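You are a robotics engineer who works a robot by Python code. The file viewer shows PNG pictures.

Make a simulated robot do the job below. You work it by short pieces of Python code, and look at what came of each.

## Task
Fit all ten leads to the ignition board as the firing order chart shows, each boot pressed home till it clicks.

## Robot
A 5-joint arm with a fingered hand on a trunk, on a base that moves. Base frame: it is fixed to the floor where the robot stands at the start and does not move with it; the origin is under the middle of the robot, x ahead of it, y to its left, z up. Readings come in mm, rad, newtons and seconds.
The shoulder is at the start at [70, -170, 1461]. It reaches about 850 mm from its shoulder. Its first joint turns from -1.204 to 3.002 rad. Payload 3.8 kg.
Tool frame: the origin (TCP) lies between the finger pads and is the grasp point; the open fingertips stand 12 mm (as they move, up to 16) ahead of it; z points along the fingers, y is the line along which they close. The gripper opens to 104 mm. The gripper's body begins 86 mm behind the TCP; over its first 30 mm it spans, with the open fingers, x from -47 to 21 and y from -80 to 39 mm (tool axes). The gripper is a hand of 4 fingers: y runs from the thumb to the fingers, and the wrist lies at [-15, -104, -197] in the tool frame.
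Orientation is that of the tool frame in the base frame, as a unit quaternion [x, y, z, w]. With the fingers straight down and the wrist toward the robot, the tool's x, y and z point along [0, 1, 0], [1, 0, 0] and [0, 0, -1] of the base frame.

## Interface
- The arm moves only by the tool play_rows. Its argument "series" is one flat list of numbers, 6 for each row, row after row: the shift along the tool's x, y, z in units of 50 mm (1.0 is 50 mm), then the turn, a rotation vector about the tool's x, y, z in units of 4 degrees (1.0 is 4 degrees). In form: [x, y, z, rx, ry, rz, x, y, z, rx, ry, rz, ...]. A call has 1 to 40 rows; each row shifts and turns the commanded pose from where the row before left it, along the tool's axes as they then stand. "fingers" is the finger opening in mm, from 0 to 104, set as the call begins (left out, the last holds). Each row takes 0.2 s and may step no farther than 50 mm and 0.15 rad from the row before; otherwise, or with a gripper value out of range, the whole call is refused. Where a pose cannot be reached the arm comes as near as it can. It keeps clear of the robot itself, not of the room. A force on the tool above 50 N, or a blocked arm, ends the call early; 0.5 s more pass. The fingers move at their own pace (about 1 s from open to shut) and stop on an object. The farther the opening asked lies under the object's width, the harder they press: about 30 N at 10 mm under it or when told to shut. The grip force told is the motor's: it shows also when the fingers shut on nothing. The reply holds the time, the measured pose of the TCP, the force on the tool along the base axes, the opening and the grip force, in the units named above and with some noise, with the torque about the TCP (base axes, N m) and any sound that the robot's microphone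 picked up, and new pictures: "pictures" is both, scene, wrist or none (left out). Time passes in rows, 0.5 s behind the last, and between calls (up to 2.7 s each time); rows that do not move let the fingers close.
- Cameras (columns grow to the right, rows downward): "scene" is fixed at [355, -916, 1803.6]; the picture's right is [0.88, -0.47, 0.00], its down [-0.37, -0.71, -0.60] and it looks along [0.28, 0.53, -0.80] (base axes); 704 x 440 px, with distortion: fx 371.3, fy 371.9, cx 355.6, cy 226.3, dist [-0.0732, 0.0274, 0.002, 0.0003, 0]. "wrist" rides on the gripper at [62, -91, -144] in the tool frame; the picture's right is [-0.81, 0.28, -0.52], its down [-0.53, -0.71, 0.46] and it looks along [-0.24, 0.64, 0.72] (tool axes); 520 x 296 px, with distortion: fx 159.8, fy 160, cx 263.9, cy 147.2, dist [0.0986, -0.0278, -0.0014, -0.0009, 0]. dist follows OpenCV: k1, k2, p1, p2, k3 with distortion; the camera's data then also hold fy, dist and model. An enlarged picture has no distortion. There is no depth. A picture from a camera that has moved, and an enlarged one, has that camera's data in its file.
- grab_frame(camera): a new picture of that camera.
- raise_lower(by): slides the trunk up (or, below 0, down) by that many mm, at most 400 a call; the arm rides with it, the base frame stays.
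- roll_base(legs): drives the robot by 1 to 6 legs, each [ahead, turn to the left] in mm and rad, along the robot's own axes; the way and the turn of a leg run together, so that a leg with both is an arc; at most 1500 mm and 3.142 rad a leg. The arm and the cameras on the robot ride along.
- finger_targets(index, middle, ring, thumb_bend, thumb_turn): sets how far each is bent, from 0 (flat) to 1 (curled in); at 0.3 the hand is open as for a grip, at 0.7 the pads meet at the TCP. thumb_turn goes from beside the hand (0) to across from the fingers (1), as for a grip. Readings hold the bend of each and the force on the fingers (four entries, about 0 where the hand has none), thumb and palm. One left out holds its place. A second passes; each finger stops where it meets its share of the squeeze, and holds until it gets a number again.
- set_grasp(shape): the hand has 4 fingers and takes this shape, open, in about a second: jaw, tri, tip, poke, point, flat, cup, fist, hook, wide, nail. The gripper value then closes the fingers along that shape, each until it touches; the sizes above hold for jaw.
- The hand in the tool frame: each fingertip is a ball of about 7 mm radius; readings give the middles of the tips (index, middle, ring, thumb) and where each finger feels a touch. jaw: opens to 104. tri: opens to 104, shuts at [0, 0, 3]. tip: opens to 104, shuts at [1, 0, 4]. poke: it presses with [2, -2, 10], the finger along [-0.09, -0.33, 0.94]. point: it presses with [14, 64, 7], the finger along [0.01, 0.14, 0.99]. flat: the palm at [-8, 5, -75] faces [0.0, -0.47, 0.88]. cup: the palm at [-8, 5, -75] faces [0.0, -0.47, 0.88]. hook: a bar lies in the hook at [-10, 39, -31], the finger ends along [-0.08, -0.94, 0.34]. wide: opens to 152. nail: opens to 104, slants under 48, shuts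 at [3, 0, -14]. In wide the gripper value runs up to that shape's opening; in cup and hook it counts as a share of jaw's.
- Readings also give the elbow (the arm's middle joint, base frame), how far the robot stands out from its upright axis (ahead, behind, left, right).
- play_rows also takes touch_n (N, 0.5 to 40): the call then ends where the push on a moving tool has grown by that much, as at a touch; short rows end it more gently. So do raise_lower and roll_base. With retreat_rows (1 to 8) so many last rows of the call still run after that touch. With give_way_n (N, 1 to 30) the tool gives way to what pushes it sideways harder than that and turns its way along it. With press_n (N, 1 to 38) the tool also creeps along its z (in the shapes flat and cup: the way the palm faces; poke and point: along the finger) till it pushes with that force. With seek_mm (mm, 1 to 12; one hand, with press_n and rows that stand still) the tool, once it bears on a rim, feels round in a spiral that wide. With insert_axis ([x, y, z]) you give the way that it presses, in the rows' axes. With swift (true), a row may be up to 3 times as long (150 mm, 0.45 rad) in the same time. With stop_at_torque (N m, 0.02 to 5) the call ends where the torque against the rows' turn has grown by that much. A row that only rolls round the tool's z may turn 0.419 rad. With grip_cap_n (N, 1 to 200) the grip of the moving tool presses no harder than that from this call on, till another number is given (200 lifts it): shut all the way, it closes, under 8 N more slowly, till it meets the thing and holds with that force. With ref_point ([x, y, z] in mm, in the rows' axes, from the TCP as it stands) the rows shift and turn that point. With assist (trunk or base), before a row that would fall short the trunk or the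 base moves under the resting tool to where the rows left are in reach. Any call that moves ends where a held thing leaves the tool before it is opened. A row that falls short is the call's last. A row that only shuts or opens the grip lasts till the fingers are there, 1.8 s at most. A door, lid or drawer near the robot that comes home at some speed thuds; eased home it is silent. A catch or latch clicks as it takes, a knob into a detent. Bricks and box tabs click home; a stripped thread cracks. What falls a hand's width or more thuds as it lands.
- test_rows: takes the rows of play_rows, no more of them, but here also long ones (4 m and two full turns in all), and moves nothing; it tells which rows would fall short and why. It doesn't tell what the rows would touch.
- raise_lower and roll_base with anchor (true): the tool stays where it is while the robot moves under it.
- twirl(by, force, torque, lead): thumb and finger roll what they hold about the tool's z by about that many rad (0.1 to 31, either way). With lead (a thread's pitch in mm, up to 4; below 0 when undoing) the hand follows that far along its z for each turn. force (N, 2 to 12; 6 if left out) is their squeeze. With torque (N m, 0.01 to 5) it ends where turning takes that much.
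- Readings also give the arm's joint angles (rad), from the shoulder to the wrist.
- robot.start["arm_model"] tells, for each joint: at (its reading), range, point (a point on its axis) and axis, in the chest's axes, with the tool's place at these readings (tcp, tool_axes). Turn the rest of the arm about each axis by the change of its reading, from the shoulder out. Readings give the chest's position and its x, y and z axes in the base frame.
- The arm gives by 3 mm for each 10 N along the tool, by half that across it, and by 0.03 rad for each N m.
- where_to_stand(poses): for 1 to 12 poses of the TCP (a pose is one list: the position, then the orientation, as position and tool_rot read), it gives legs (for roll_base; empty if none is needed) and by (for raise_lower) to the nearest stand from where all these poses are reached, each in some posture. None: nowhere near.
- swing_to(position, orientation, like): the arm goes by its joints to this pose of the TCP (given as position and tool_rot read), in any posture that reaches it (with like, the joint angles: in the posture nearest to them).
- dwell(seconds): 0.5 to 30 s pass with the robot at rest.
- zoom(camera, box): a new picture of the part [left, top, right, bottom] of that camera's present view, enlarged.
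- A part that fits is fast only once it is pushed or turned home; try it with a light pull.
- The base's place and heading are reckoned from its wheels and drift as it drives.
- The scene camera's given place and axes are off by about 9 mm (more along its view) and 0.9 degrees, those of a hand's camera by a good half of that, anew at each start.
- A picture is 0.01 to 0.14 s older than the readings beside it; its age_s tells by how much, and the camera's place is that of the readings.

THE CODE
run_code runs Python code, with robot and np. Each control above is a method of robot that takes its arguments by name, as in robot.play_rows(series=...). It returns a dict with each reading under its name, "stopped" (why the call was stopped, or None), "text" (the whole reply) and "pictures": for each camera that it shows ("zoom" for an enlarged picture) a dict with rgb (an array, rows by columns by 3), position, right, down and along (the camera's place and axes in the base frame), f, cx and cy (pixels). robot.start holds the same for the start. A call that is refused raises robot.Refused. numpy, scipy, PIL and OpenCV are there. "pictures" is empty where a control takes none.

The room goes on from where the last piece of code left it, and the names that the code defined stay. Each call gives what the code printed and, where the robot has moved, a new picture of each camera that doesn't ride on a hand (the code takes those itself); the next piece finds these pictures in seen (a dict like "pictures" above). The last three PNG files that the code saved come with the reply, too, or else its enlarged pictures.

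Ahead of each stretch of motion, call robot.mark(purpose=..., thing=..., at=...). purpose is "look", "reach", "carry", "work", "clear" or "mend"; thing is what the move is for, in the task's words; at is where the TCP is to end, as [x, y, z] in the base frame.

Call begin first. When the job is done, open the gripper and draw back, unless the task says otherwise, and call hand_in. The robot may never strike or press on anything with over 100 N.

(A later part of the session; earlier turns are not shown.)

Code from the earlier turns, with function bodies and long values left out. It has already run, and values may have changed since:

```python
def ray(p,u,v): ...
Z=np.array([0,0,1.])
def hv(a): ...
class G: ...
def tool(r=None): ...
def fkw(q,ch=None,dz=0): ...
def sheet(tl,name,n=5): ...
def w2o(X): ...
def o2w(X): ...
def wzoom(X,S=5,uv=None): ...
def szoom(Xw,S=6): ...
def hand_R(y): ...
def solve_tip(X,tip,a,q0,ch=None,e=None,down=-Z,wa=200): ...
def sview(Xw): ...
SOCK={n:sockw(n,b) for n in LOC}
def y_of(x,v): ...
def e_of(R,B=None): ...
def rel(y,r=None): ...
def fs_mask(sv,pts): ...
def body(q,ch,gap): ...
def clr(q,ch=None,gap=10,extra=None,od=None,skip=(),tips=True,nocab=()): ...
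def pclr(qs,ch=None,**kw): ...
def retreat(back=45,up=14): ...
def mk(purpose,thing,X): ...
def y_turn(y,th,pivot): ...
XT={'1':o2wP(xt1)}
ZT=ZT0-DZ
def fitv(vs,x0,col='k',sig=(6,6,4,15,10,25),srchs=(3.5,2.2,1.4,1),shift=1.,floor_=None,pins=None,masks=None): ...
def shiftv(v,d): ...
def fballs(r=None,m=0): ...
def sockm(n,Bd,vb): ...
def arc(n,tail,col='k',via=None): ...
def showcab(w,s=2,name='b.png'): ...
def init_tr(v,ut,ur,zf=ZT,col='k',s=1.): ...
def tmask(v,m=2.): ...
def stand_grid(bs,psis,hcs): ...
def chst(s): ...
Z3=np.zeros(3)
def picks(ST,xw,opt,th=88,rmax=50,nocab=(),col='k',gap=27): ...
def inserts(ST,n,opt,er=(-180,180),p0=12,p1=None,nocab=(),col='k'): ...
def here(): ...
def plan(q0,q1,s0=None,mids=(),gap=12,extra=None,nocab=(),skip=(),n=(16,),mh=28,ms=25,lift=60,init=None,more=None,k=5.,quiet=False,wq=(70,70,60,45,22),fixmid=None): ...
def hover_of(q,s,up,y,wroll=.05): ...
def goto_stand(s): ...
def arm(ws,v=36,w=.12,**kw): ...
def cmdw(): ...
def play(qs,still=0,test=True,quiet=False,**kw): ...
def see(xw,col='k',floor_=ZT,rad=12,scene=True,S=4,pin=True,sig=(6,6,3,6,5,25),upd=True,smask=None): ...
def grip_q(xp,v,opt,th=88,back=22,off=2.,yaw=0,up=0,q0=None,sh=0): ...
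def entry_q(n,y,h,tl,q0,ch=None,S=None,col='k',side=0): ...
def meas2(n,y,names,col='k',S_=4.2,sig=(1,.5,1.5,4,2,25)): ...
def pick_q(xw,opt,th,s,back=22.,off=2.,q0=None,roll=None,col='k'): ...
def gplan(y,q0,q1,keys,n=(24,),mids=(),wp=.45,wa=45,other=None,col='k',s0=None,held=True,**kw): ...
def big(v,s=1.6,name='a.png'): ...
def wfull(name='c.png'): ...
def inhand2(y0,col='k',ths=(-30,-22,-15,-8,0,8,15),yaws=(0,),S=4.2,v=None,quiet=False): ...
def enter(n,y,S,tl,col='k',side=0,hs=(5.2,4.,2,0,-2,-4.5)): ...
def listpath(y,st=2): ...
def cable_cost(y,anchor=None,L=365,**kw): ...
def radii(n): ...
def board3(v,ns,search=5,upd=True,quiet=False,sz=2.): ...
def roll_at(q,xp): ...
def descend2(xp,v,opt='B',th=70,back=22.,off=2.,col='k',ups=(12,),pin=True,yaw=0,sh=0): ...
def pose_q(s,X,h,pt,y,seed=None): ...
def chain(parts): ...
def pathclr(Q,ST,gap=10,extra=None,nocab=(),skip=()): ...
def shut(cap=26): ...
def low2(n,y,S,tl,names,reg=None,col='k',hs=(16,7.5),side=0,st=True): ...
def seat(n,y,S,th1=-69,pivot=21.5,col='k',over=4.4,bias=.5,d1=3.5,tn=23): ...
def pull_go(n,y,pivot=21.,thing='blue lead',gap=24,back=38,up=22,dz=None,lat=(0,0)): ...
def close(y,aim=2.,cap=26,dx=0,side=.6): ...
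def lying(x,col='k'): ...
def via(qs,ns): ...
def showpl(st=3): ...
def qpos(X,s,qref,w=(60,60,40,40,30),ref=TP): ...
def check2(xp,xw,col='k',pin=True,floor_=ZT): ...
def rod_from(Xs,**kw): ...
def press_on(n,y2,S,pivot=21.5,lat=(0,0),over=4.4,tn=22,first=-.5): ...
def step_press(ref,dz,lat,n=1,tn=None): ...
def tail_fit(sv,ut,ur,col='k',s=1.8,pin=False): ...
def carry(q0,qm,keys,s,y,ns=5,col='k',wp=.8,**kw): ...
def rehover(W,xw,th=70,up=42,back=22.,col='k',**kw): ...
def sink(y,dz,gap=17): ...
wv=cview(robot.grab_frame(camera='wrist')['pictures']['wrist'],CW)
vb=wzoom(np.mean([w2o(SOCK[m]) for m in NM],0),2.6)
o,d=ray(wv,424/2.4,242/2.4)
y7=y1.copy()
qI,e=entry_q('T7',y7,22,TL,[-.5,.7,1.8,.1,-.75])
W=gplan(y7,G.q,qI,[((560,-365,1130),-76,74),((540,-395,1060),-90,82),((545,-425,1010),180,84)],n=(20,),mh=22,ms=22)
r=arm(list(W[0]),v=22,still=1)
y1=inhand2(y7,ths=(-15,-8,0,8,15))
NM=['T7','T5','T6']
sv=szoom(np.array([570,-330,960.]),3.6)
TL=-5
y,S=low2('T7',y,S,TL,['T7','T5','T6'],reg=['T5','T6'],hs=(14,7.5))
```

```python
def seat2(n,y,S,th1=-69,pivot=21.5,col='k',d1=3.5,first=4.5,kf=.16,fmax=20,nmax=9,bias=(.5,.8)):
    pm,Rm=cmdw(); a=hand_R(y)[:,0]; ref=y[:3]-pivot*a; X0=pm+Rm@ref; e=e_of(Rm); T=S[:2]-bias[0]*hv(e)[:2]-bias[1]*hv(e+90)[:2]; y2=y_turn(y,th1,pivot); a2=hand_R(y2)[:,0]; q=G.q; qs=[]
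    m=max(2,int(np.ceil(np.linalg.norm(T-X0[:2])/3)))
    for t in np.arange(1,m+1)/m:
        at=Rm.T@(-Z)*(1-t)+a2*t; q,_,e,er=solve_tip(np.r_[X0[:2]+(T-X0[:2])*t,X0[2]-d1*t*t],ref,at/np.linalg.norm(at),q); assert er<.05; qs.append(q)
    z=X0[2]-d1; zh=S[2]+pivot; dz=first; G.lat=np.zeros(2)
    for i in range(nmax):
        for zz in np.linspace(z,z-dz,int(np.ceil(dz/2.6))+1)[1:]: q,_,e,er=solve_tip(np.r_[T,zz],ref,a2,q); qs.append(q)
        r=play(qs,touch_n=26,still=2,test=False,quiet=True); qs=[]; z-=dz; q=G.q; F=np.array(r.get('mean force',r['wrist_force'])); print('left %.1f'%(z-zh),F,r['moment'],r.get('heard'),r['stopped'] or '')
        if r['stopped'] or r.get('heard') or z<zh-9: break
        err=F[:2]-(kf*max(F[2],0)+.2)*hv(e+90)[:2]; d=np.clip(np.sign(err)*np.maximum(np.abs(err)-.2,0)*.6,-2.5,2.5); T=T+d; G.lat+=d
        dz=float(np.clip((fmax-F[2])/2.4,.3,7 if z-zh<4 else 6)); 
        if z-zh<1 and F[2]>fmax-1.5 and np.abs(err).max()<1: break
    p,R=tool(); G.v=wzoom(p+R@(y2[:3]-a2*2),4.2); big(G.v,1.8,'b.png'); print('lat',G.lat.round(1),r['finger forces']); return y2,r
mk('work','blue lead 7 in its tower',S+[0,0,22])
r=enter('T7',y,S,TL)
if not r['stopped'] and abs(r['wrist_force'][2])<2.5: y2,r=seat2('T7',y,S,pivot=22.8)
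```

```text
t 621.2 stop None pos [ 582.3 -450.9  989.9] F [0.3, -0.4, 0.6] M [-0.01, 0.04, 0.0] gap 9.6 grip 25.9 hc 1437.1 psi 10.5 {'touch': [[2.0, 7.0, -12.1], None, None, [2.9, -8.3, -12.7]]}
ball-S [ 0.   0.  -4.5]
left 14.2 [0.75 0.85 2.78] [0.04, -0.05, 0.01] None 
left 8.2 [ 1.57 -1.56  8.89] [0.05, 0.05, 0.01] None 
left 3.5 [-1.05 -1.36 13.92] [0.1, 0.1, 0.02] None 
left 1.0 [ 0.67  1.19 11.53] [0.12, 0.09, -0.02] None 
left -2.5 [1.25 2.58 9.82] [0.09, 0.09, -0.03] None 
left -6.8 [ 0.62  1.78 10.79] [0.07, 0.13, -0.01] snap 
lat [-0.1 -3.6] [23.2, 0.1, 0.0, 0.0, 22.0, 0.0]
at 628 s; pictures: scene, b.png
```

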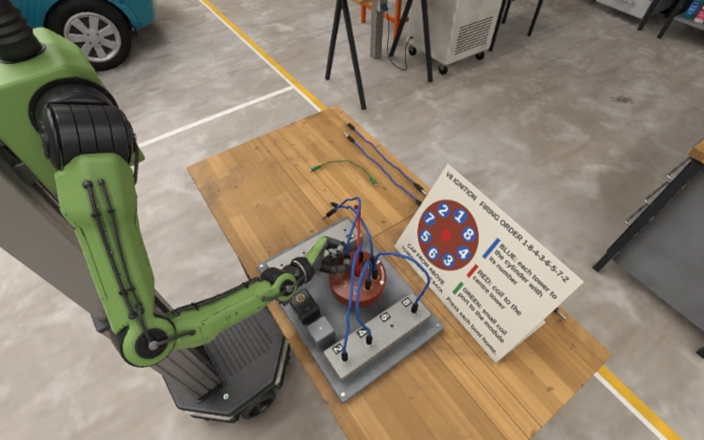

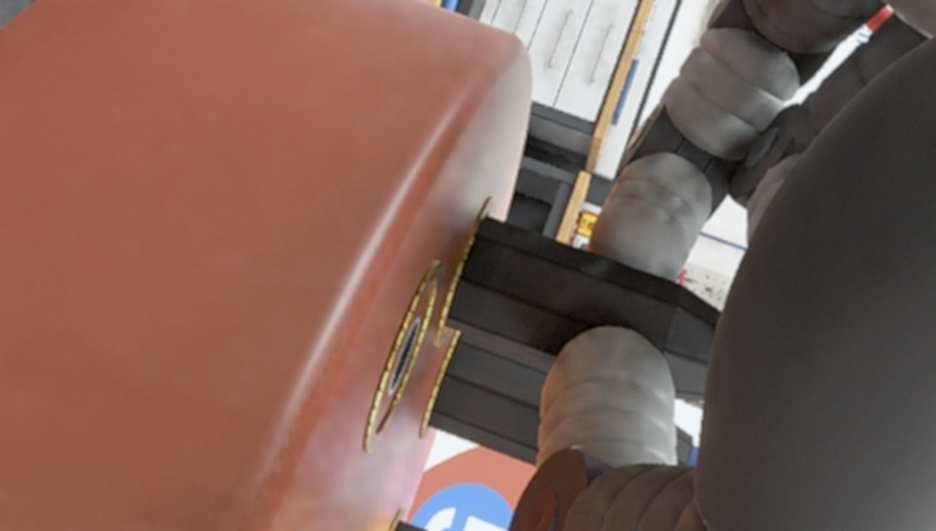

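```python
print(pclr([G.q]+retreat(40,18),gap=20))
ok=pull_go('T7',y2,22.8,'blue lead 7',gap=20,back=40,up=18,lat=(.3,2.8)); print(ok,G.done)
SV=szoom(np.array([600,-230,930.]),5); big(SV,1.8,'c.png')
```

```text
((4.4, 'idx1', 'cap', 0), (21.1, 'th1', 'r', 0))
t 628.7 stop None pos [ 577.3 -450.2  965.9] F [0.6, 3.5, -3.4] M [0.03, -0.09, -0.01] gap 9.7 grip 25.8 hc 1436.2 psi 10.5 {'mean force': [0.75, 3.46, -3.22], 'touch': [[4.8, 8.7, -11.5], None, None, [2.8, -7.7, -14.3]]}
((8.5, 'idx0', 'boot T7', 0), (28.6, 'th1', 'r', 0))
t 631.7 stop None pos [ 539.  -436.1  990.1] F [-0.5, 0.6, 0.5] M [0.01, 0.02, -0.02] gap 18.8 grip 0.1 hc 1437.0 psi 10.5 
True ['T1', 'c8', 'T8', 'T4', 'c4', 'T2', 'c2', 'C', 'T7']
at 632 s; pictures: scene, c.png
```

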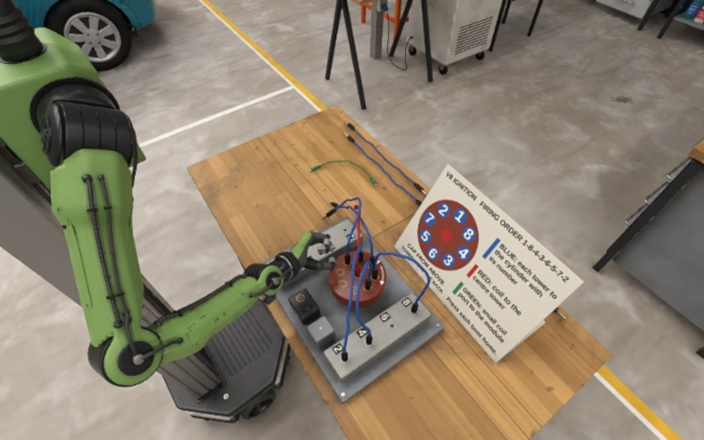

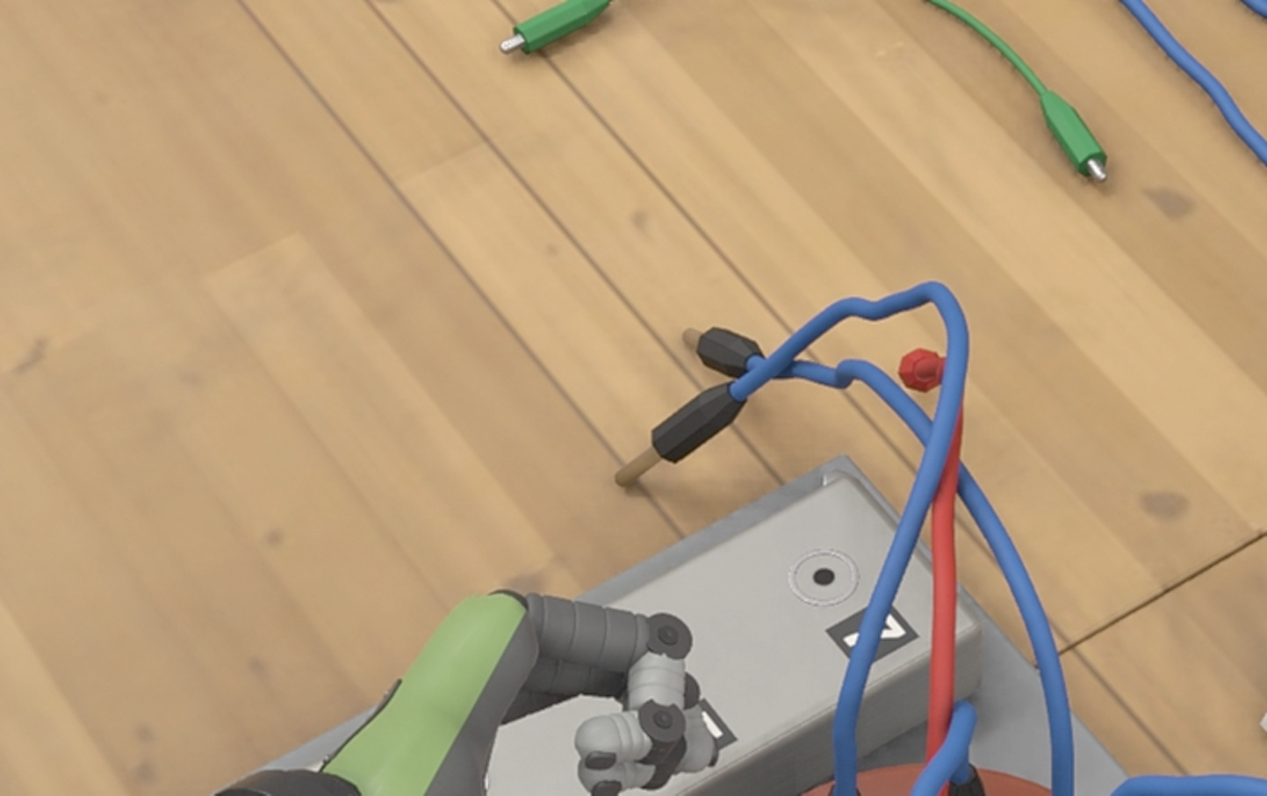

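```python
for x0 in init_tr(SV,(624,478),(738,393),s=1.8):
    print(x0); x=fitv([SV],x0,sig=(4,4,3,6,6,25),floor_=ZT,srchs=(2.5,1.6,1))
    if x[4]>20: XT['7']=x; t1=G.tl
XT['1']=tail_fit(SV,(688,337),(752,362)); sheet(t1+G.tl,'a.png')
G.cab['7']=arc('T7',XT['7']); G.cab['1']=arc('T1',XT['1']); XT['r']=tail_fit(SV,(915,368),(928,370),'r'); G.cab['r']=arc('C',XT['r'])
sv=szoom(np.array([600,-330,980.]),3.6); showcab(sv,1.8,'b.png'); wfull()
```

```text
[ 614.47 -217.83  883.73  147.9    49.76    0.  ]
fit [ 614.04 -217.02  883.8   150.16   48.59   -9.08] sd [0.2 0.2 0.2 0.7 0.3 1.3] shift [] [132] 0.06
[ 623.15 -197.    856.9  -153.58  -13.63    0.  ]
fit [ 617.75 -206.48  870.   -158.78   -5.91    4.63] sd [0.2 0.5 0.7 0.9 1.4 1.5] shift [] [136] 0.2
fit [ 649.33 -182.4   880.74   89.74   39.6     0.84] sd [0.2 0.4 0.3 0.7 0.5 2. ] shift [] [67] 0.21
fit [ 708.68 -228.34  884.09   65.81   49.56    4.27] sd [0.2 0.3 0.2 0.6 0.4 2.3] shift [] [66] 0.23
at 632 s; pictures: a.png, b.png, c.png
```

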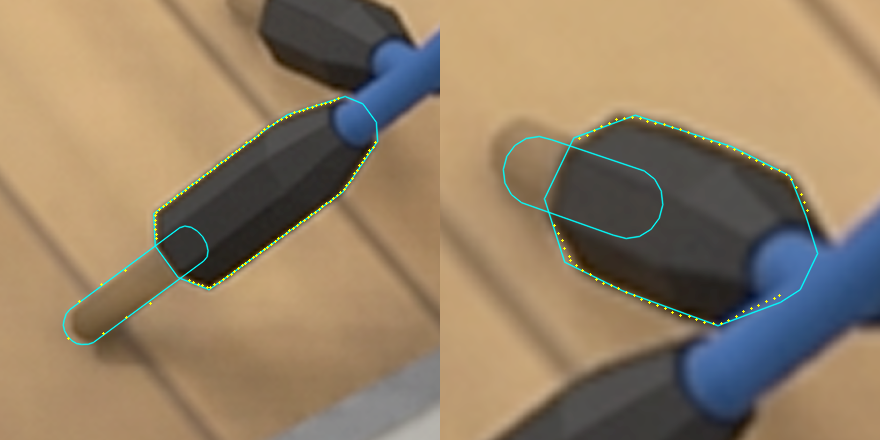

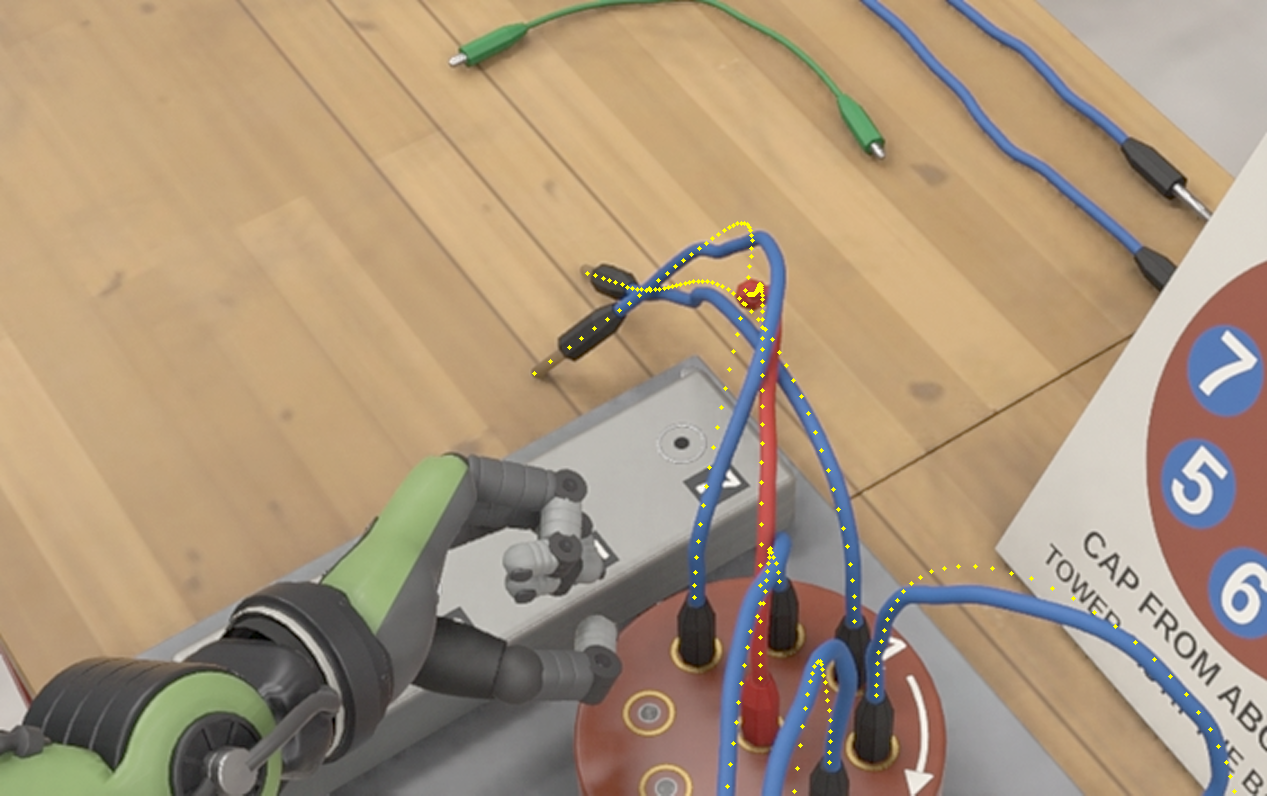

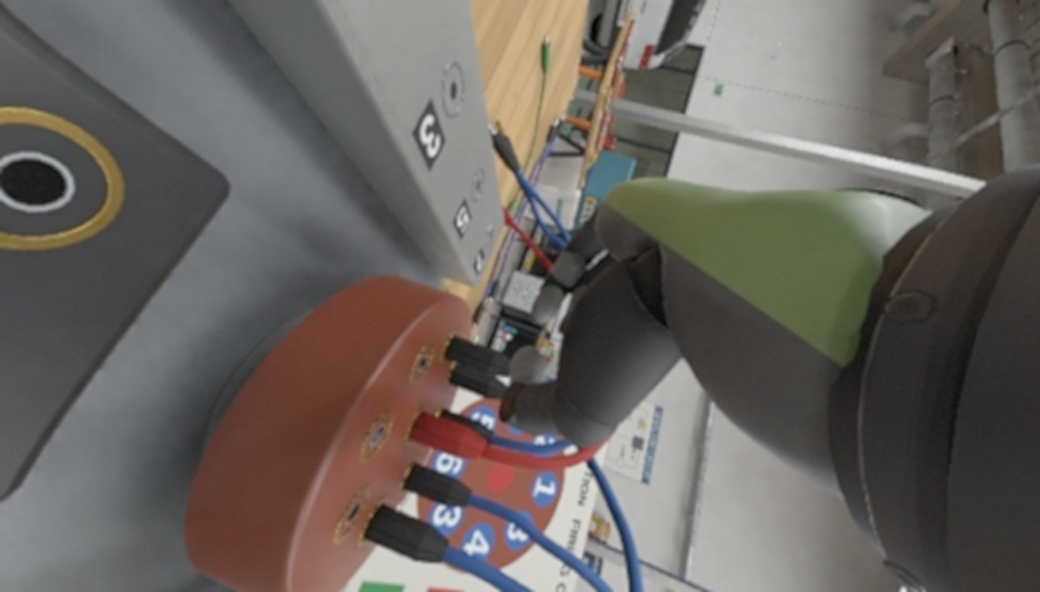

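```python
b=here()[:2]; hc=here()[3]
ST=stand_grid([b],range(0,61,5),(hc,))
for th in (70,):
  for s,l in zip(ST,picks(ST,XT['7'],'B',th,60,nocab=('7',),gap=24)):
    for a in l: print(th,s[2:].round(),a['roll'],a['q'].round(2),a['hard'],a['soft'],round(e_of(fkw(a['q'],chst(s))[1])))
ST=stand_grid([b],range(10,51,5),(hc,))
for s,l in zip(ST,inserts(ST,'c7','B',(-70,60),p0=20,p1=22,nocab=('7',))):
    for a in l: print(s[2:].round(),a['e'],a['q'].round(2),a['hard'],a['soft'])
```

```text
70 [   0. 1437.] -8 [ 0.12 -0.24  1.44 -0.88 -1.19] (24.1, 'th0', 'plate') (-4.4, 'idx1', '1') -38
70 [   5. 1437.] -9 [ 0.1  -0.16  1.49 -0.9  -1.08] (24.4, 'th0', 'plate') (-4.9, 'idx1', '1') -39
70 [  10. 1437.] -10 [ 0.06 -0.08  1.55 -0.91 -0.96] (24.7, 'th0', 'plate') (-5.4, 'idx1', '1') -39
70 [  15. 1437.] -11 [ 0.03  0.01  1.6  -0.93 -0.84] (25.0, 'th0', 'plate') (-5.9, 'idx1', '1') -40
70 [  20. 1437.] -12 [-0.02  0.1   1.64 -0.94 -0.71] (25.2, 'th0', 'plate') (-6.4, 'idx1', '1') -41
70 [  25. 1437.] -13 [-0.07  0.19  1.68 -0.96 -0.57] (25.4, 'th0', 'plate') (-7.0, 'idx1', '1') -42
70 [  30. 1437.] -14 [-0.13  0.29  1.72 -0.97 -0.43] (25.7, 'th0', 'plate') (-7.5, 'idx1', '1') -43
70 [  35. 1437.] -15 [-0.2   0.38  1.75 -0.98 -0.27] (25.9, 'th0', 'plate') (-8.0, 'idx1', '1') -44
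70 [  40. 1437.] -16 [-0.27  0.48  1.78 -0.98 -0.1 ] (26.2, 'th0', 'plate') (-8.5, 'idx1', '1') -45
70 [  45. 1437.] 18 [-0.59  0.74  1.63 -0.05  0.11] (10.6, 'th2', 'bankL') (7.5, 'ring1', '1') -13
70 [  45. 1437.] 10 [-0.57  0.73  1.71 -0.28  0.13] (16.1, 'th2', 'bankL') (5.4, 'idx0', '1') -20
70 [  45. 1437.] -17 [-0.36  0.58  1.8  -0.98  0.07] (26.4, 'th0', 'plate') (-8.9, 'idx1', '1') -46
70 [  50. 1437.] 43 [-0.58  0.75  1.22  0.72  0.04] (-16.6, 'cam', 'bankL') (6.1, 'ring1', '1') 9
70 [  50. 1437.] -26 [-0.37  0.63  1.79 -1.17  0.22] (24.2, 'idx1', 'table') (-6.7, 'idx1', '1') -54
70 [  50. 1437.] -19 [-0.45  0.67  1.81 -1.01  0.26] (27.0, 'th0', 'plate') (-9.5, 'idx1', '1') -47
70 [  55. 1437.] 53 [-0.54  0.73  0.95  1.08  0.  ] (-30.3, 'wrist', 'boot T7') (5.2, 'ring1', '1') 17
70 [  55. 1437.] -19 [-0.57  0.77  1.82 -0.99  0.45] (26.8, 'idx1', 'table') (-9.6, 'idx1', '1') -48
70 [  60. 1437.] 60 [-0.48  0.7   0.68  1.36 -0.03] (-42.4, 'wrist', 'boot T7') (-3.6, 'wrist', '2') 22
70 [  60. 1437.] -21 [-0.69  0.86  1.83 -0.99  0.65] (26.4, 'idx1', 'table') (-9.4, 'idx1', '1') -49
[  10. 1437.] -30 [-0.21  0.1   1.61 -0.14 -1.23] (-5.5, 'cam', 'bankL') (-0.4, 'idx1', '1')
[  15. 1437.] -25 [-0.27  0.23  1.64 -0.11 -1.1 ] (-5.5, 'cam', 'bankL') (3.1, 'idx1', '1')
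[  20. 1437.] -18 [-0.35  0.37  1.65 -0.03 -0.97] (-5.5, 'cam', 'bankL') (7.7, 'idx1', '1')
[  25. 1437.] -10 [-0.43  0.52  1.62  0.09 -0.84] (-5.0, 'cam', 'bankL') (12.6, 'idx1', '1')
[  30. 1437.] 1 [-0.52  0.66  1.56  0.28 -0.74] (12.1, 'idx1', 'bankL') (19.2, 'idx1', '1')
[  35. 1437.] 12 [-0.6   0.78  1.45  0.52 -0.68] (-2.4, 'cam', 'cap') (12.8, 'wrist', '2')
[  40. 1437.] 22 [-0.66  0.85  1.31  0.74 -0.66] (-32.4, 'cam', 'cap') (-21.4, 'wrist', '2')
[  45. 1437.] 31 [-0.7   0.88  1.18  0.94 -0.67] (-33.3, 'cam', 'cap') (-38.8, 'wrist', '2')
[  50. 1437.] 38 [-0.73  0.89  1.04  1.12 -0.68] (-33.3, 'cam', 'cap') (-41.7, 'flange', 'r')
at 632 s; pictures: none, as the robot has not moved
```

```python
SP=np.r_[b,29.5,hc]
B1=lying(XT['1']); B1=np.vstack([B1,np.c_[G.cab['1'][-26:-6],np.full(20,3.5)]])
for th in (60,70,80,88):
  for back in (22,19):
    q,yy,ro=pick_q(XT['7'],'B',th,SP,back=back,off=1); nm,X,r,p,R=body(q,chst(SP),23); D=np.linalg.norm(X[:,None]-B1[:,:3],axis=-1)-r[:,None]-B1[:,3]; i=np.argsort(D.min(1))[:4]
    print(th,back,round(ro),R[:,2].round(2),[(nm[j],float(D[j].min().round(1))) for j in i],clr(q,chst(SP),23,od=Z3,nocab=('1','7')))
q,yy,ro=pick_q(XT['7'],'B',70,SP,off=1); nm,X,r,p,R=body(q,chst(SP),23)
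for n_,x_,r_ in list(zip(nm,X,r))[:12]: print(n_,x_.round(),r_)
print(B1[:15].round())
```

```text
60 22 -27 [ 0.02 -0.47 -0.88] [('idx1', -9.1), ('idx1', -7.9), ('idx0', -5.8), ('idx2', -4.6)] ((21.2, 'idx1', 'table'), (33.2, 'ring3', 'r'))
60 19 -27 [ 0.02 -0.46 -0.89] [('idx1', -11.3), ('idx1', -7.3), ('idx2', -6.6), ('mid2', -5.0)] ((19.1, 'idx1', 'table'), (34.5, 'ring3', 'r'))
70 22 -14 [ 0.29 -0.42 -0.86] [('idx1', -13.1), ('idx1', -8.0), ('idx0', -7.6), ('idx2', -1.2)] ((22.3, 'th0', 'plate'), (47.6, 'ring3', 'r'))
70 19 -13 [ 0.29 -0.42 -0.86] [('idx1', -10.9), ('idx1', -8.9), ('idx0', -5.4), ('idx2', -2.5)] ((20.3, 'th0', 'plate'), (48.7, 'ring3', 'r'))
80 22 -1 [ 0.53 -0.32 -0.78] [('idx1', -6.3), ('idx0', -4.5), ('idx1', -0.4), ('idx0', 0.8)] ((18.3, 'th0', 'plate'), (59.5, 'ring2', 'r'))
80 19 -1 [ 0.54 -0.32 -0.78] [('idx1', -5.5), ('idx0', -2.7), ('idx1', -0.5), ('idx0', 2.0)] ((15.9, 'th0', 'plate'), (60.9, 'ring2', 'r'))
88 22 9 [ 0.7  -0.22 -0.68] [('idx1', -0.7), ('idx0', -0.6), ('idx0', 2.9), ('idx1', 5.7)] ((14.0, 'th1', 'plate'), (66.5, 'ring2', 'r'))
88 19 9 [ 0.7  -0.22 -0.68] [('idx1', -0.2), ('idx0', 0.7), ('idx0', 4.0), ('idx1', 5.8)] ((11.7, 'th1', 'plate'), (68.1, 'ring2', 'r'))
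idx0 [ 638. -210.  897.] 6.8
idx0 [ 643. -204.  896.] 7.3
idx1 [ 647. -198.  894.] 7.8
idx1 [ 649. -190.  896.] 8.3
idx2 [ 651. -182.  899.] 8.8
idx2 [ 640. -179.  914.] 10.15
idx3 [ 629. -175.  929.] 11.5
mid0 [ 622. -218.  935.] 7.0
mid1 [ 633. -216.  921.] 8.0
mid2 [ 643. -207.  919.] 8.5
mid3 [ 652. -198.  916.] 9.0
mid4 [ 642. -187.  942.] 11.5
[[ 649. -163.  865.    3.]
 [ 649. -171.  871.    3.]
 [ 649. -178.  877.    3.]
 [ 649. -185.  883.    7.]
 [ 649. -189.  886.    7.]
 [ 649. -193.  890.    7.]
 [ 649. -198.  893.    7.]
 [ 649. -202.  897.    7.]
 [ 649. -206.  900.    6.]
 [ 649. -210.  904.    5.]
 [ 649. -213.  906.    4.]
 [ 649. -218.  910.    4.]
 [ 649. -222.  914.    4.]
 [ 649. -229.  919.    4.]
 [ 649. -236.  925.    4.]]
at 632 s; pictures: none, as the robot has not moved
```

```python
qg,yg,ro=pick_q(XT['7'],'B',79,SP,off=1); qh=hover_of(qg,SP,42,yg); print(qg,qh,clr(qh,chst(SP),24,od=Z3)); res=[]
for n in ((4,10),(7,7),(10,4)):
  for X in ((490,-400,1020),(500,-330,1000)):
    qm0=qpos(X,here(),G.q*.5+qh*.5)
    W=plan(G.q,qh,mids=[SP],n=n,gap=24,mh=35,ms=30,lift=0,init=via([G.q,qm0,qh],n)); res.append((G.pl['cost'],W,dict(G.pl)))
res.sort(key=lambda t:t[0]); W=res[0][1]; G.pl=res[0][2]; showpl(2)
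```

```text
[-0.23  0.3   1.71 -0.64 -0.54] [-0.29  0.29  1.88 -0.73 -0.55] ((40.2, 'th1', 'bankL'), (35.0, 'th0', '7'))
cost 329 hard 35 th0 @4 soft 36 th1 @4 top 990 len 88
cost 308 hard 35 th1 @4 soft 36 th1 @4 top 990 len 90
cost 350 hard 35 th0 @7 soft 36 th0 @4 top 990 len 91
cost 353 hard 34 th1 @7 soft 36 th0 @5 top 990 len 103
cost 506 hard 35 th0 @10 soft 37 idx0 @1 top 991 len 95
cost 484 hard 35 th1 @9 soft 39 th0 @1 top 990 len 121
[  11. 1437.] [ 547. -428.  990.] [ 0.86 -0.29 -0.43] [-0.61  0.69  1.93 -0.07 -0.74]
[  11. 1437.] [ 548. -419.  987.] [ 0.8  -0.34 -0.5 ] [-0.58  0.62  1.98 -0.21 -0.68]
[  11. 1437.] [ 549. -410.  985.] [ 0.73 -0.39 -0.57] [-0.54  0.56  2.02 -0.35 -0.63]
[  15. 1437.] [ 567. -372.  985.] [ 0.76 -0.33 -0.57] [-0.54  0.56  2.02 -0.35 -0.63]
[  20. 1437.] [ 581. -332.  985.] [ 0.78 -0.26 -0.57] [-0.54  0.56  2.02 -0.35 -0.63]
[  25. 1437.] [ 593. -291.  985.] [ 0.8  -0.2  -0.57] [-0.54  0.56  2.02 -0.35 -0.63]
[  30. 1437.] [ 600. -250.  985.] [ 0.81 -0.13 -0.57] [-0.54  0.56  2.02 -0.35 -0.63]
[  30. 1437.] [ 604. -243.  972.] [ 0.76 -0.18 -0.62] [-0.49  0.49  2.   -0.42 -0.59]
[  30. 1437.] [ 607. -237.  960.] [ 0.71 -0.21 -0.68] [-0.44  0.43  1.97 -0.49 -0.56]
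[  30. 1437.] [ 610. -230.  948.] [ 0.65 -0.25 -0.72] [-0.39  0.38  1.95 -0.57 -0.55]
[  30. 1437.] [ 612. -222.  936.] [ 0.59 -0.28 -0.76] [-0.34  0.33  1.91 -0.65 -0.55]
[  30. 1437.] [ 614. -214.  924.] [ 0.53 -0.31 -0.79] [-0.29  0.29  1.88 -0.73 -0.55]
[  30. 1437.] [ 614. -214.  924.] [ 0.53 -0.31 -0.79] [-0.29  0.29  1.88 -0.73 -0.55]
at 632 s; pictures: none, as the robot has not moved
```

```python
mk('reach','free boot of blue lead 7',fkw(qg,chst(SP))[0])
arm(list(W[0]),fingers=24); goto_stand(SP); s=here(); qg,yg,ro=pick_q(XT['7'],'B',79,s,off=1); qh=hover_of(qg,s,42,yg); print(s)
W2=plan(G.q,qh,n=(len(W[1]),),lift=0,init=np.vstack([G.q,W[1][:-1],qh]),gap=24,mh=35,ms=30); arm(list(W2[0]),still=1,v=24)
xp,v=see(XT['7']); print(xp); big(wzoom(xp[:3],2.5),1.8,'b.png')
```

```text
t 632.9 stop None pos [ 542.2 -418.6  985. ] F [0.5, 0.0, -0.1] M [0.01, 0.02, -0.02] gap 23.6 grip 0.0 hc 1437.0 psi 10.5 
t 634.6 stop None pos [ 592.8 -255.8  984.1] F [1.3, 0.2, -0.3] M [0.05, 0.01, 0.02] gap 23.6 grip 0.0 hc 1437.0 psi 29.8 
[  93.24 -176.55   29.5  1437.  ]
cost 209 hard 37 th1 @8 soft 38 idx0 @9 top 986 len 72
t 636.2 stop None pos [ 608.  -221.   923.9] F [0.1, 0.1, -0.2] M [-0.01, 0.01, -0.01] gap 23.6 grip 0.2 hc 1437.0 psi 29.7 
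fit [ 607.16 -224.09  884.91  148.99   48.74   -7.75] sd [0.5 0.  0.3 0.7 0.8 6.5] shift [] [129] 0.09
fit [ 607.15 -224.16  885.06  148.52   49.38   -9.16] sd [0.3 0.  0.2 0.3 0.3 1. ] shift [ 0.17 -0.29 -0.08] [130, 131] 0.1
moved [-0.3 -0.3  1.3 -1.9  0.8 -0.1]
[ 607.15 -224.16  885.06  148.52   49.38   -9.16]
at 636 s; pictures: scene, a.png, b.png
```

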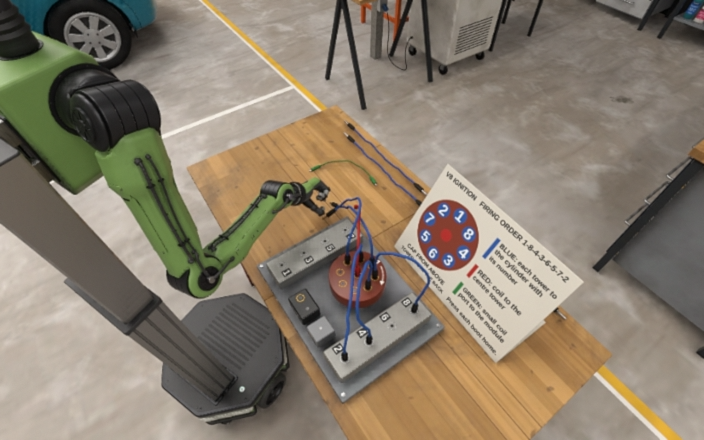

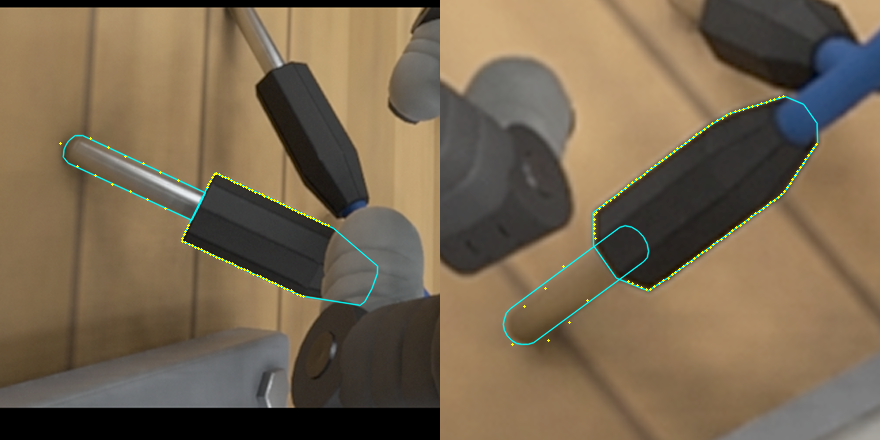

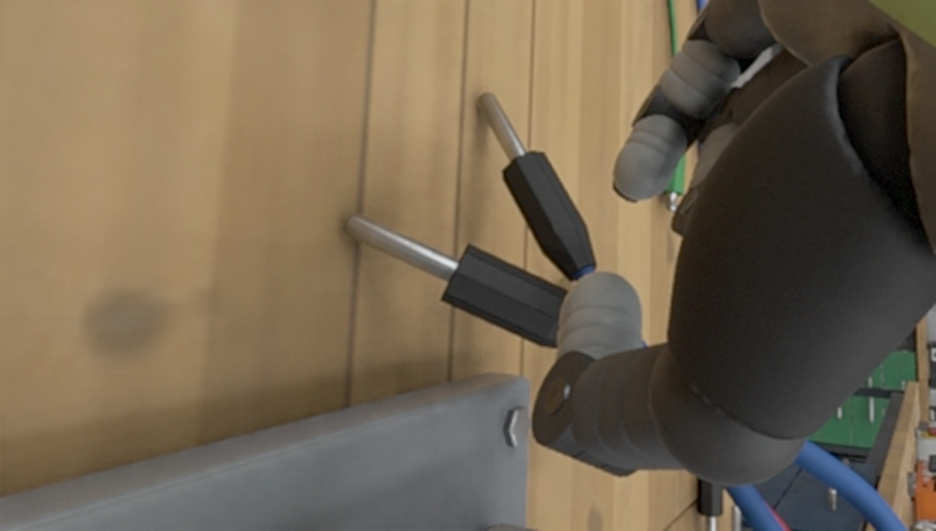

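```python
def descend3(xp,v,xw,th=70,back=22.,off=1.,col='k',ups=(12,),yaw=0,sh=0,floor_=ZT,pin=True):
    qs=[grip_q(xp,v,'B',th=th,back=back,off=off,up=u,yaw=yaw,sh=sh) for u in list(ups)+[0]]; print(qs[-1].round(2),clr(qs[-1],gap=24))
    r=arm(qs,v=14,still=1); print(r['finger forces'])
    p,R=tool(); v2=wzoom(p+R@np.array([8,0,-10]),5.5); sv=shiftv(sview(xw[:3]),[0,0,-1.]); best=None
    x=fitv([v2,sv],xp,col,sig=(2,2,1.,2.5,2,25),floor_=floor_+1.5 if floor_ else None,masks=[tmask(v2),fs_mask(sv,fballs(m=1))],pins=[pin,pin],srchs=(3,2,1.4,.9),shift=1.5); sheet(G.tl,'c.png'); y=y_of(x,v2); print(y); rel(y); G.v=v2; return x,y
x,y=descend3(xp,v,XT['7'],th=79,off=1.)
```

```text
[-0.25  0.31  1.71 -0.59 -0.53] ((18.4, 'th1', 'plate'), (-1.3, 'idx1', '1'))
t 637.7 stop None pos [ 626.4 -236.5  890.3] F [-0.1, -0.1, 0.0] M [-0.01, 0.01, 0.0] gap 23.6 grip 0.1 hc 1437.0 psi 29.7 
[0.0, 0.0, 0.1, 0.0, 0.1, 0.0]
fit [ 606.49 -226.35  885.22  149.07   48.9    -5.35] sd [0.3 0.1 0.2 0.4 0.4 1.1] shift [-0.06  1.08  0.7 ] [126, 51] 0.15
[ 21.86  -0.25 -11.02 -79.32  -0.36   0.  ]
   index back 19.8 boot outward by -2.0 side 19.4
   middle back 35.6 boot outward by 31.1 side -3.8
   thumb back 20.0 boot outward by 0.0 side -19.8
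at 638 s; pictures: scene, c.png
```

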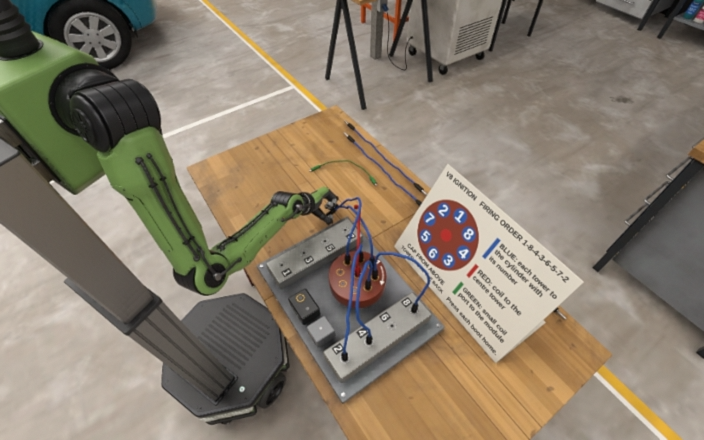

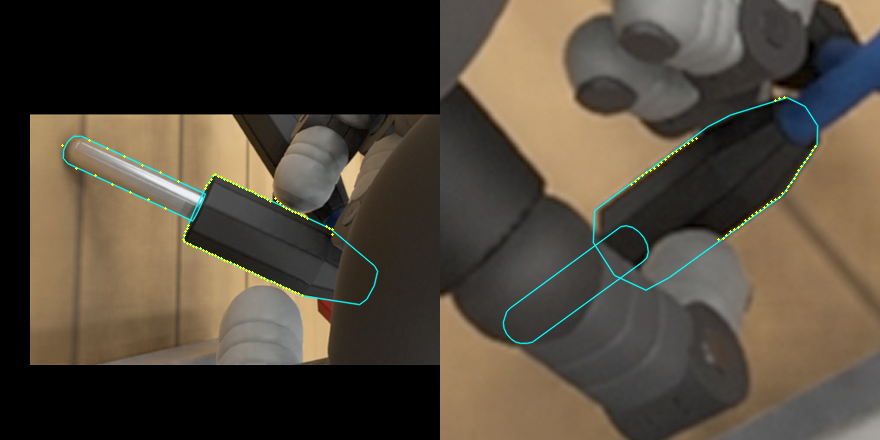

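```python
r=close(y,aim=.3,dx=-2.); y=inhand2(y,ths=(-8,0,8)); rel(y)
```

```text
t 639.2 stop None pos [ 626.7 -237.5  892.4] F [0.4, 0.5, 0.3] M [-0.01, 0.03, 0.0] gap 10.0 grip 26.1 hc 1437.0 psi 29.7 {'mean force': [0.03, 0.27, 0.16], 'touch': [[2.3, 7.2, -13.2], None, None, [2.3, -8.2, -13.2]]}
   [22.7, 0.0, 0.0, 0.0, 22.4, 0.0] [[3.4, 11.7, -14.6], [-8.4, -3.5, -52.4], [-24.7, -6.9, -61.9], [1.9, -12.1, -15.3]] [0.74, 0.97, 0.99, 0.5, 1.0]
in hand [ 23.7  -0.3  -9.2 -82.   -1.2  -9.9] ([81], 0.12)
   index back 21.1 boot outward by 2.5 side 11.6
   middle back 37.7 boot outward by 38.3 side -4.0
   thumb back 22.2 boot outward by 3.0 side -12.3
at 639 s; pictures: scene, a.png
```

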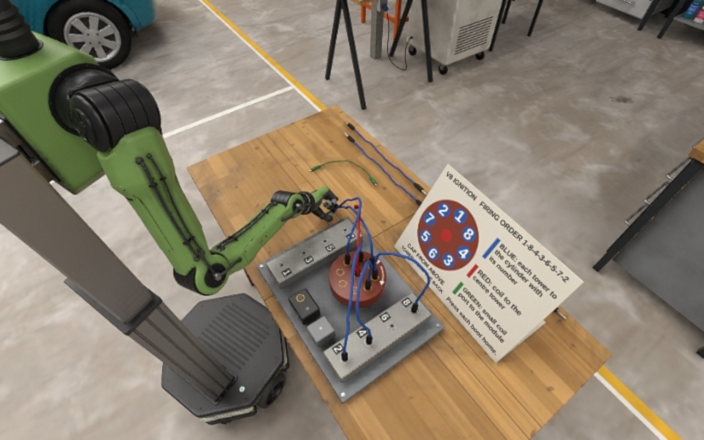

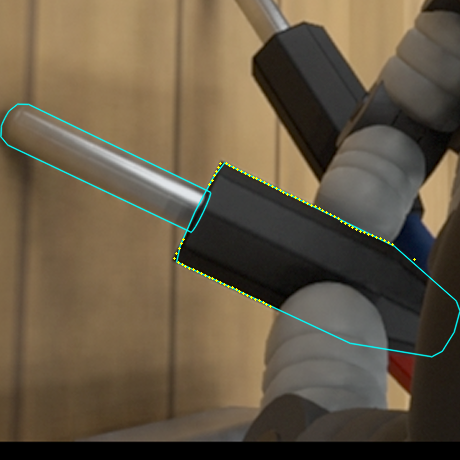

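```python
y7=y.copy(); y7[5]=0; TL=-10
qI,e=entry_q('c7',y7,22,TL,[-.52,.66,1.6,.28,-.74]); print(qI.round(2),e,clr(qI,nocab=('7',)))
W=gplan(y7,G.q,qI,[((600,-222,935),160,60),((590,-275,985),175,75)],n=(14,),mh=20,ms=16,nocab=('7',),other=cable_cost(y7,SOCK['T7'],own='7')); listpath(y7,2); print({k_:v_.round(1)[::2] for k_,v_ in G.cinfo.items()})
```

```text
[-0.56  0.82  1.6   0.41 -0.67] 9.25058920151583 ((7.4, 'cam', 'cap'), (7.8, 'idx1', '1'))
cost 5159 hard 15 plug @1 soft 12 idx1 @1 top 995 len 177
[  29. 1437.] [ 614. -218.  887.  150.   46.] [-0.25  0.31  1.72 -0.6  -0.52] e -31
[  29. 1437.] [ 607. -219.  911.  154.   54.] [-0.34  0.35  1.8  -0.44 -0.62] e -23
[  29. 1437.] [ 600. -224.  935.  156.   61.] [-0.42  0.4   1.85 -0.29 -0.66] e -17
[  29. 1437.] [ 596. -235.  955.  159.   67.] [-0.5   0.49  1.88 -0.14 -0.67] e -11
[  29. 1437.] [ 594. -250.  970.  166.   72.] [-0.56  0.61  1.87  0.01 -0.68] e -3
[  29. 1437.] [ 599. -270.  976.  177.   76.] [-0.59  0.71  1.82  0.16 -0.69] e 4
[  29. 1437.] [ 612. -292.  974. -175.   78.] [-0.59  0.78  1.72  0.29 -0.68] e 8
[  29. 1437.] [ 630. -319.  969. -171.   80.] [-0.56  0.82  1.6   0.41 -0.67] e 9
{'E': array([0., 0., 0., 0., 0., 0., 0., 0.]), 'hand': array([38.4, 38.9, 39.5, 40.1, 40.5, 41.3, 42.8, 17.3]), 'obst': array([41. , 59.1, 72.2, 84.8, 93.5, 95.6, 93.1, 87.8])}
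at 639 s; pictures: none, as the robot has not moved
```

```python
def inscheck(n,y,tls,q0,nocab=(),col='k',th1=(-69,-66),ch=None):
    for tl in tls:
        o=[]
        for h in (22,7.5,-4.5): q,e=entry_q(n,y,h,tl,q0,col=col,ch=ch); o.append((h,round(e),clr(q,ch,nocab=nocab)[0]))
        print(tl,o)
    for t1 in th1:
        y2=y_turn(y,t1,21.5); o=[]
        for h in (-12,-20,-30): q,e=entry_q(n,y2,h+3.1,0,q0,col=col,ch=ch); o.append((h,round(e),clr(q,ch,nocab=nocab,skip=('boot '+n,))))
        print(t1,o)
inscheck('c7',y7,(-10,-13),qI,('7',))
```

```text
-10 [(22, 9, (7.4, 'cam', 'cap')), (7.5, 6, (5.4, 'cam', 'cap')), (-4.5, 4, (10.5, 'cam', 'cap'))]
-13 [(22, 7, (15.7, 'cam', 'cap')), (7.5, 4, (11.8, 'cam', 'cap')), (-4.5, 2, (14.3, 'cam', 'cap'))]
-69 [(-12, 3, ((20.5, 'cam', 'cap'), (21.9, 'idx1', '1'))), (-20, 2, ((17.8, 'cam', 'coil'), (23.7, 'ring3', '1'))), (-30, 0, ((13.6, 'cam', 'coil'), (23.6, 'ring3', '1')))]
-66 [(-12, 2, ((26.2, 'cam', 'cap'), (21.3, 'idx1', '1'))), (-20, 0, ((22.6, 'cam', 'coil'), (20.7, 'ring3', '1'))), (-30, -1, ((13.9, 'idx1', 'bankL'), (20.6, 'ring3', '1')))]
at 639 s; pictures: none, as the robot has not moved
```

```python
TL=-12; qI,e=entry_q('c7',y7,22,TL,qI)
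W=gplan(y7,G.q,qI,[((600,-222,935),160,60),((590,-275,985),175,72)],n=(14,),mh=20,ms=16,nocab=('7',),other=cable_cost(y7,SOCK['T7'],own='7'))
mk('carry','blue lead 7 to cylinder 7',fkw(qI)[0]); r=arm(list(W[0]),v=20,still=1); print(r['finger forces'])
y1=inhand2(y7,ths=(-15,-8,0,8,15)); rel(y1); NM=['c7','c5']; y,S=meas2('c7',y1,NM); big(G.vb,1.8,'b.png')
sv=szoom(np.array([620,-350,990.]),3.6); big(sv,1.8,'c.png')
```

```text
cost 5174 hard 15 plug @1 soft 12 idx1 @1 top 994 len 177
t 642.1 stop None pos [ 641.8 -323.4  988.5] F [-0.4, -0.6, 0.1] M [0.0, -0.03, 0.0] gap 9.5 grip 26.7 hc 1437.0 psi 29.7 {'touch': [[2.6, 6.7, -13.4], None, None, [1.9, -7.5, -14.1]]}
[22.1, 0.1, 0.1, 0.0, 21.8, 0.1]
in hand [ 24.2  -0.1  -8.1 -77.7   1.4 -11.5] ([86], 0.14)
   index back 21.4 boot outward by 1.9 side 12.3
   middle back 42.5 boot outward by 42.9 side -1.2
   thumb back 21.7 boot outward by 3.1 side -13.0
board [2.6 2.4 0.6 0.  0.  0. ] [('c7', np.float64(0.36), np.float64(-0.1), 0.0)]
y [ 24.2  -0.1  -8.1 -77.9   1.4 -12.4] [86] 0.19 ball-S [ 1.7 -1.1 23. ] dir [-0.14  0.03 -0.99]
at 642 s; pictures: scene, a.png, b.png, c.png
```

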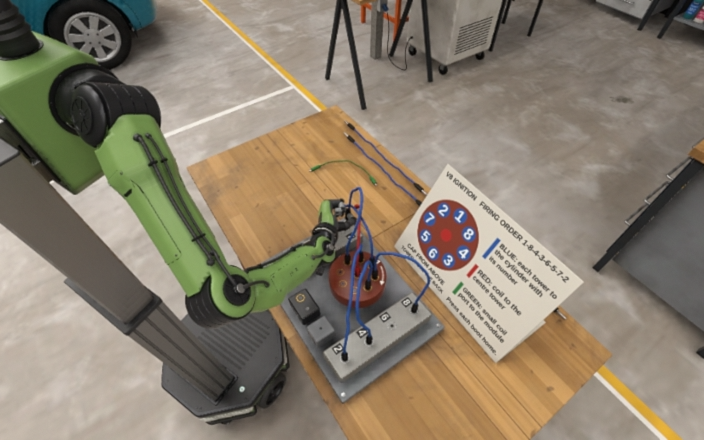

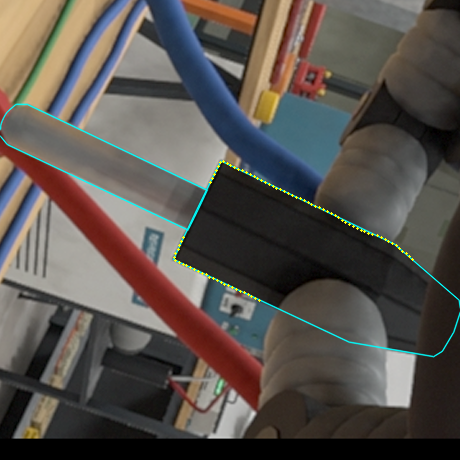

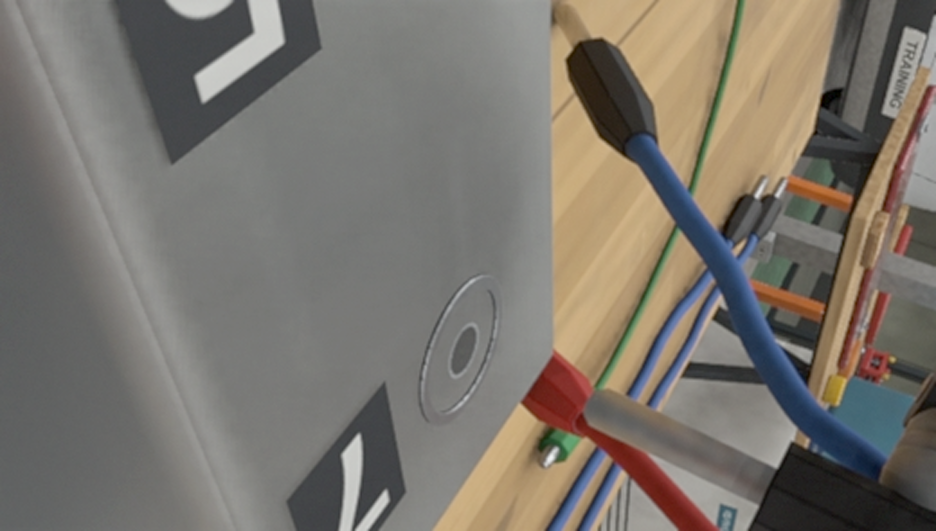

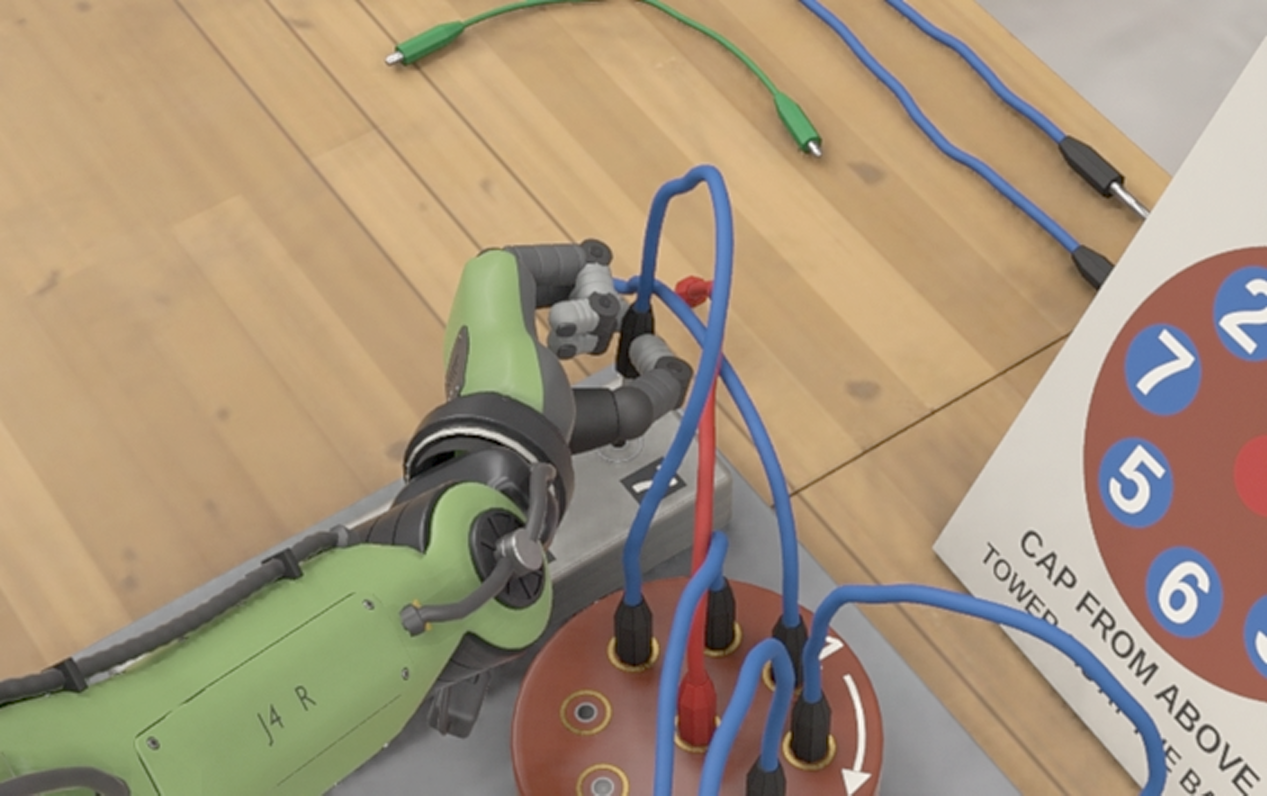

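```python
TL=-8; y,S=low2('c7',y,S,TL,['c7','c5'],reg=['T5','T6'],hs=(14,7.5)); rel(y)
vb=wzoom(.5*(w2o(SOCK['c7'])+w2o(SOCK['c5'])),2.2); Bd,xb=board3(vb,['c7','c5'],upd=False); print(sockm('c7',Bd,vb),S)
```

```text
e 6 ((16.1, 'cam', 'cap'), (8.9, 'idx1', '1'))
t 643.1 stop None pos [ 639.5 -322.7  972.5] F [-0.2, 0.3, 0.6] M [-0.02, -0.03, 0.01] gap 9.5 grip 26.4 hc 1437.0 psi 29.7 {'touch': [[2.8, 6.7, -13.2], None, None, [2.0, -8.2, -13.8]]}
board [1.5 1.7 0.5 0.  0.  0. ] [('c7', np.float64(0.35), np.float64(0.9), 0.0)]
y [ 24.2  -0.   -8.1 -78.    1.5 -11.9] [87] 0.22 ball-S [-1.1  0.3  5.6] dir [-0.14 -0.01 -0.99]
stereo y [ 24.    0.5  -7.4 -75.9   2.9  -6.9] t -6.6 [-0.3  0.2  0.1] [124, 65] 123 ball-S [5.4 5.7 3.5] dir [-0.11  0.02 -0.99]
   index back 21.1 boot outward by 2.0 side 12.3
   middle back 43.9 boot outward by 42.2 side -0.6
   thumb back 22.1 boot outward by 3.2 side -13.0
board [-2.6 -1.4  1.9 -0.5  5.4 -3.2] [('c7', np.float64(0.29), np.float64(0.4), 0.1), ('c5', np.float64(0.37), np.float64(1.4), 0.1)]
[ 616.76 -326.81  921.05] [ 616.04 -327.7   921.72]
at 643 s; pictures: scene, a.png, b.png, c.png
```

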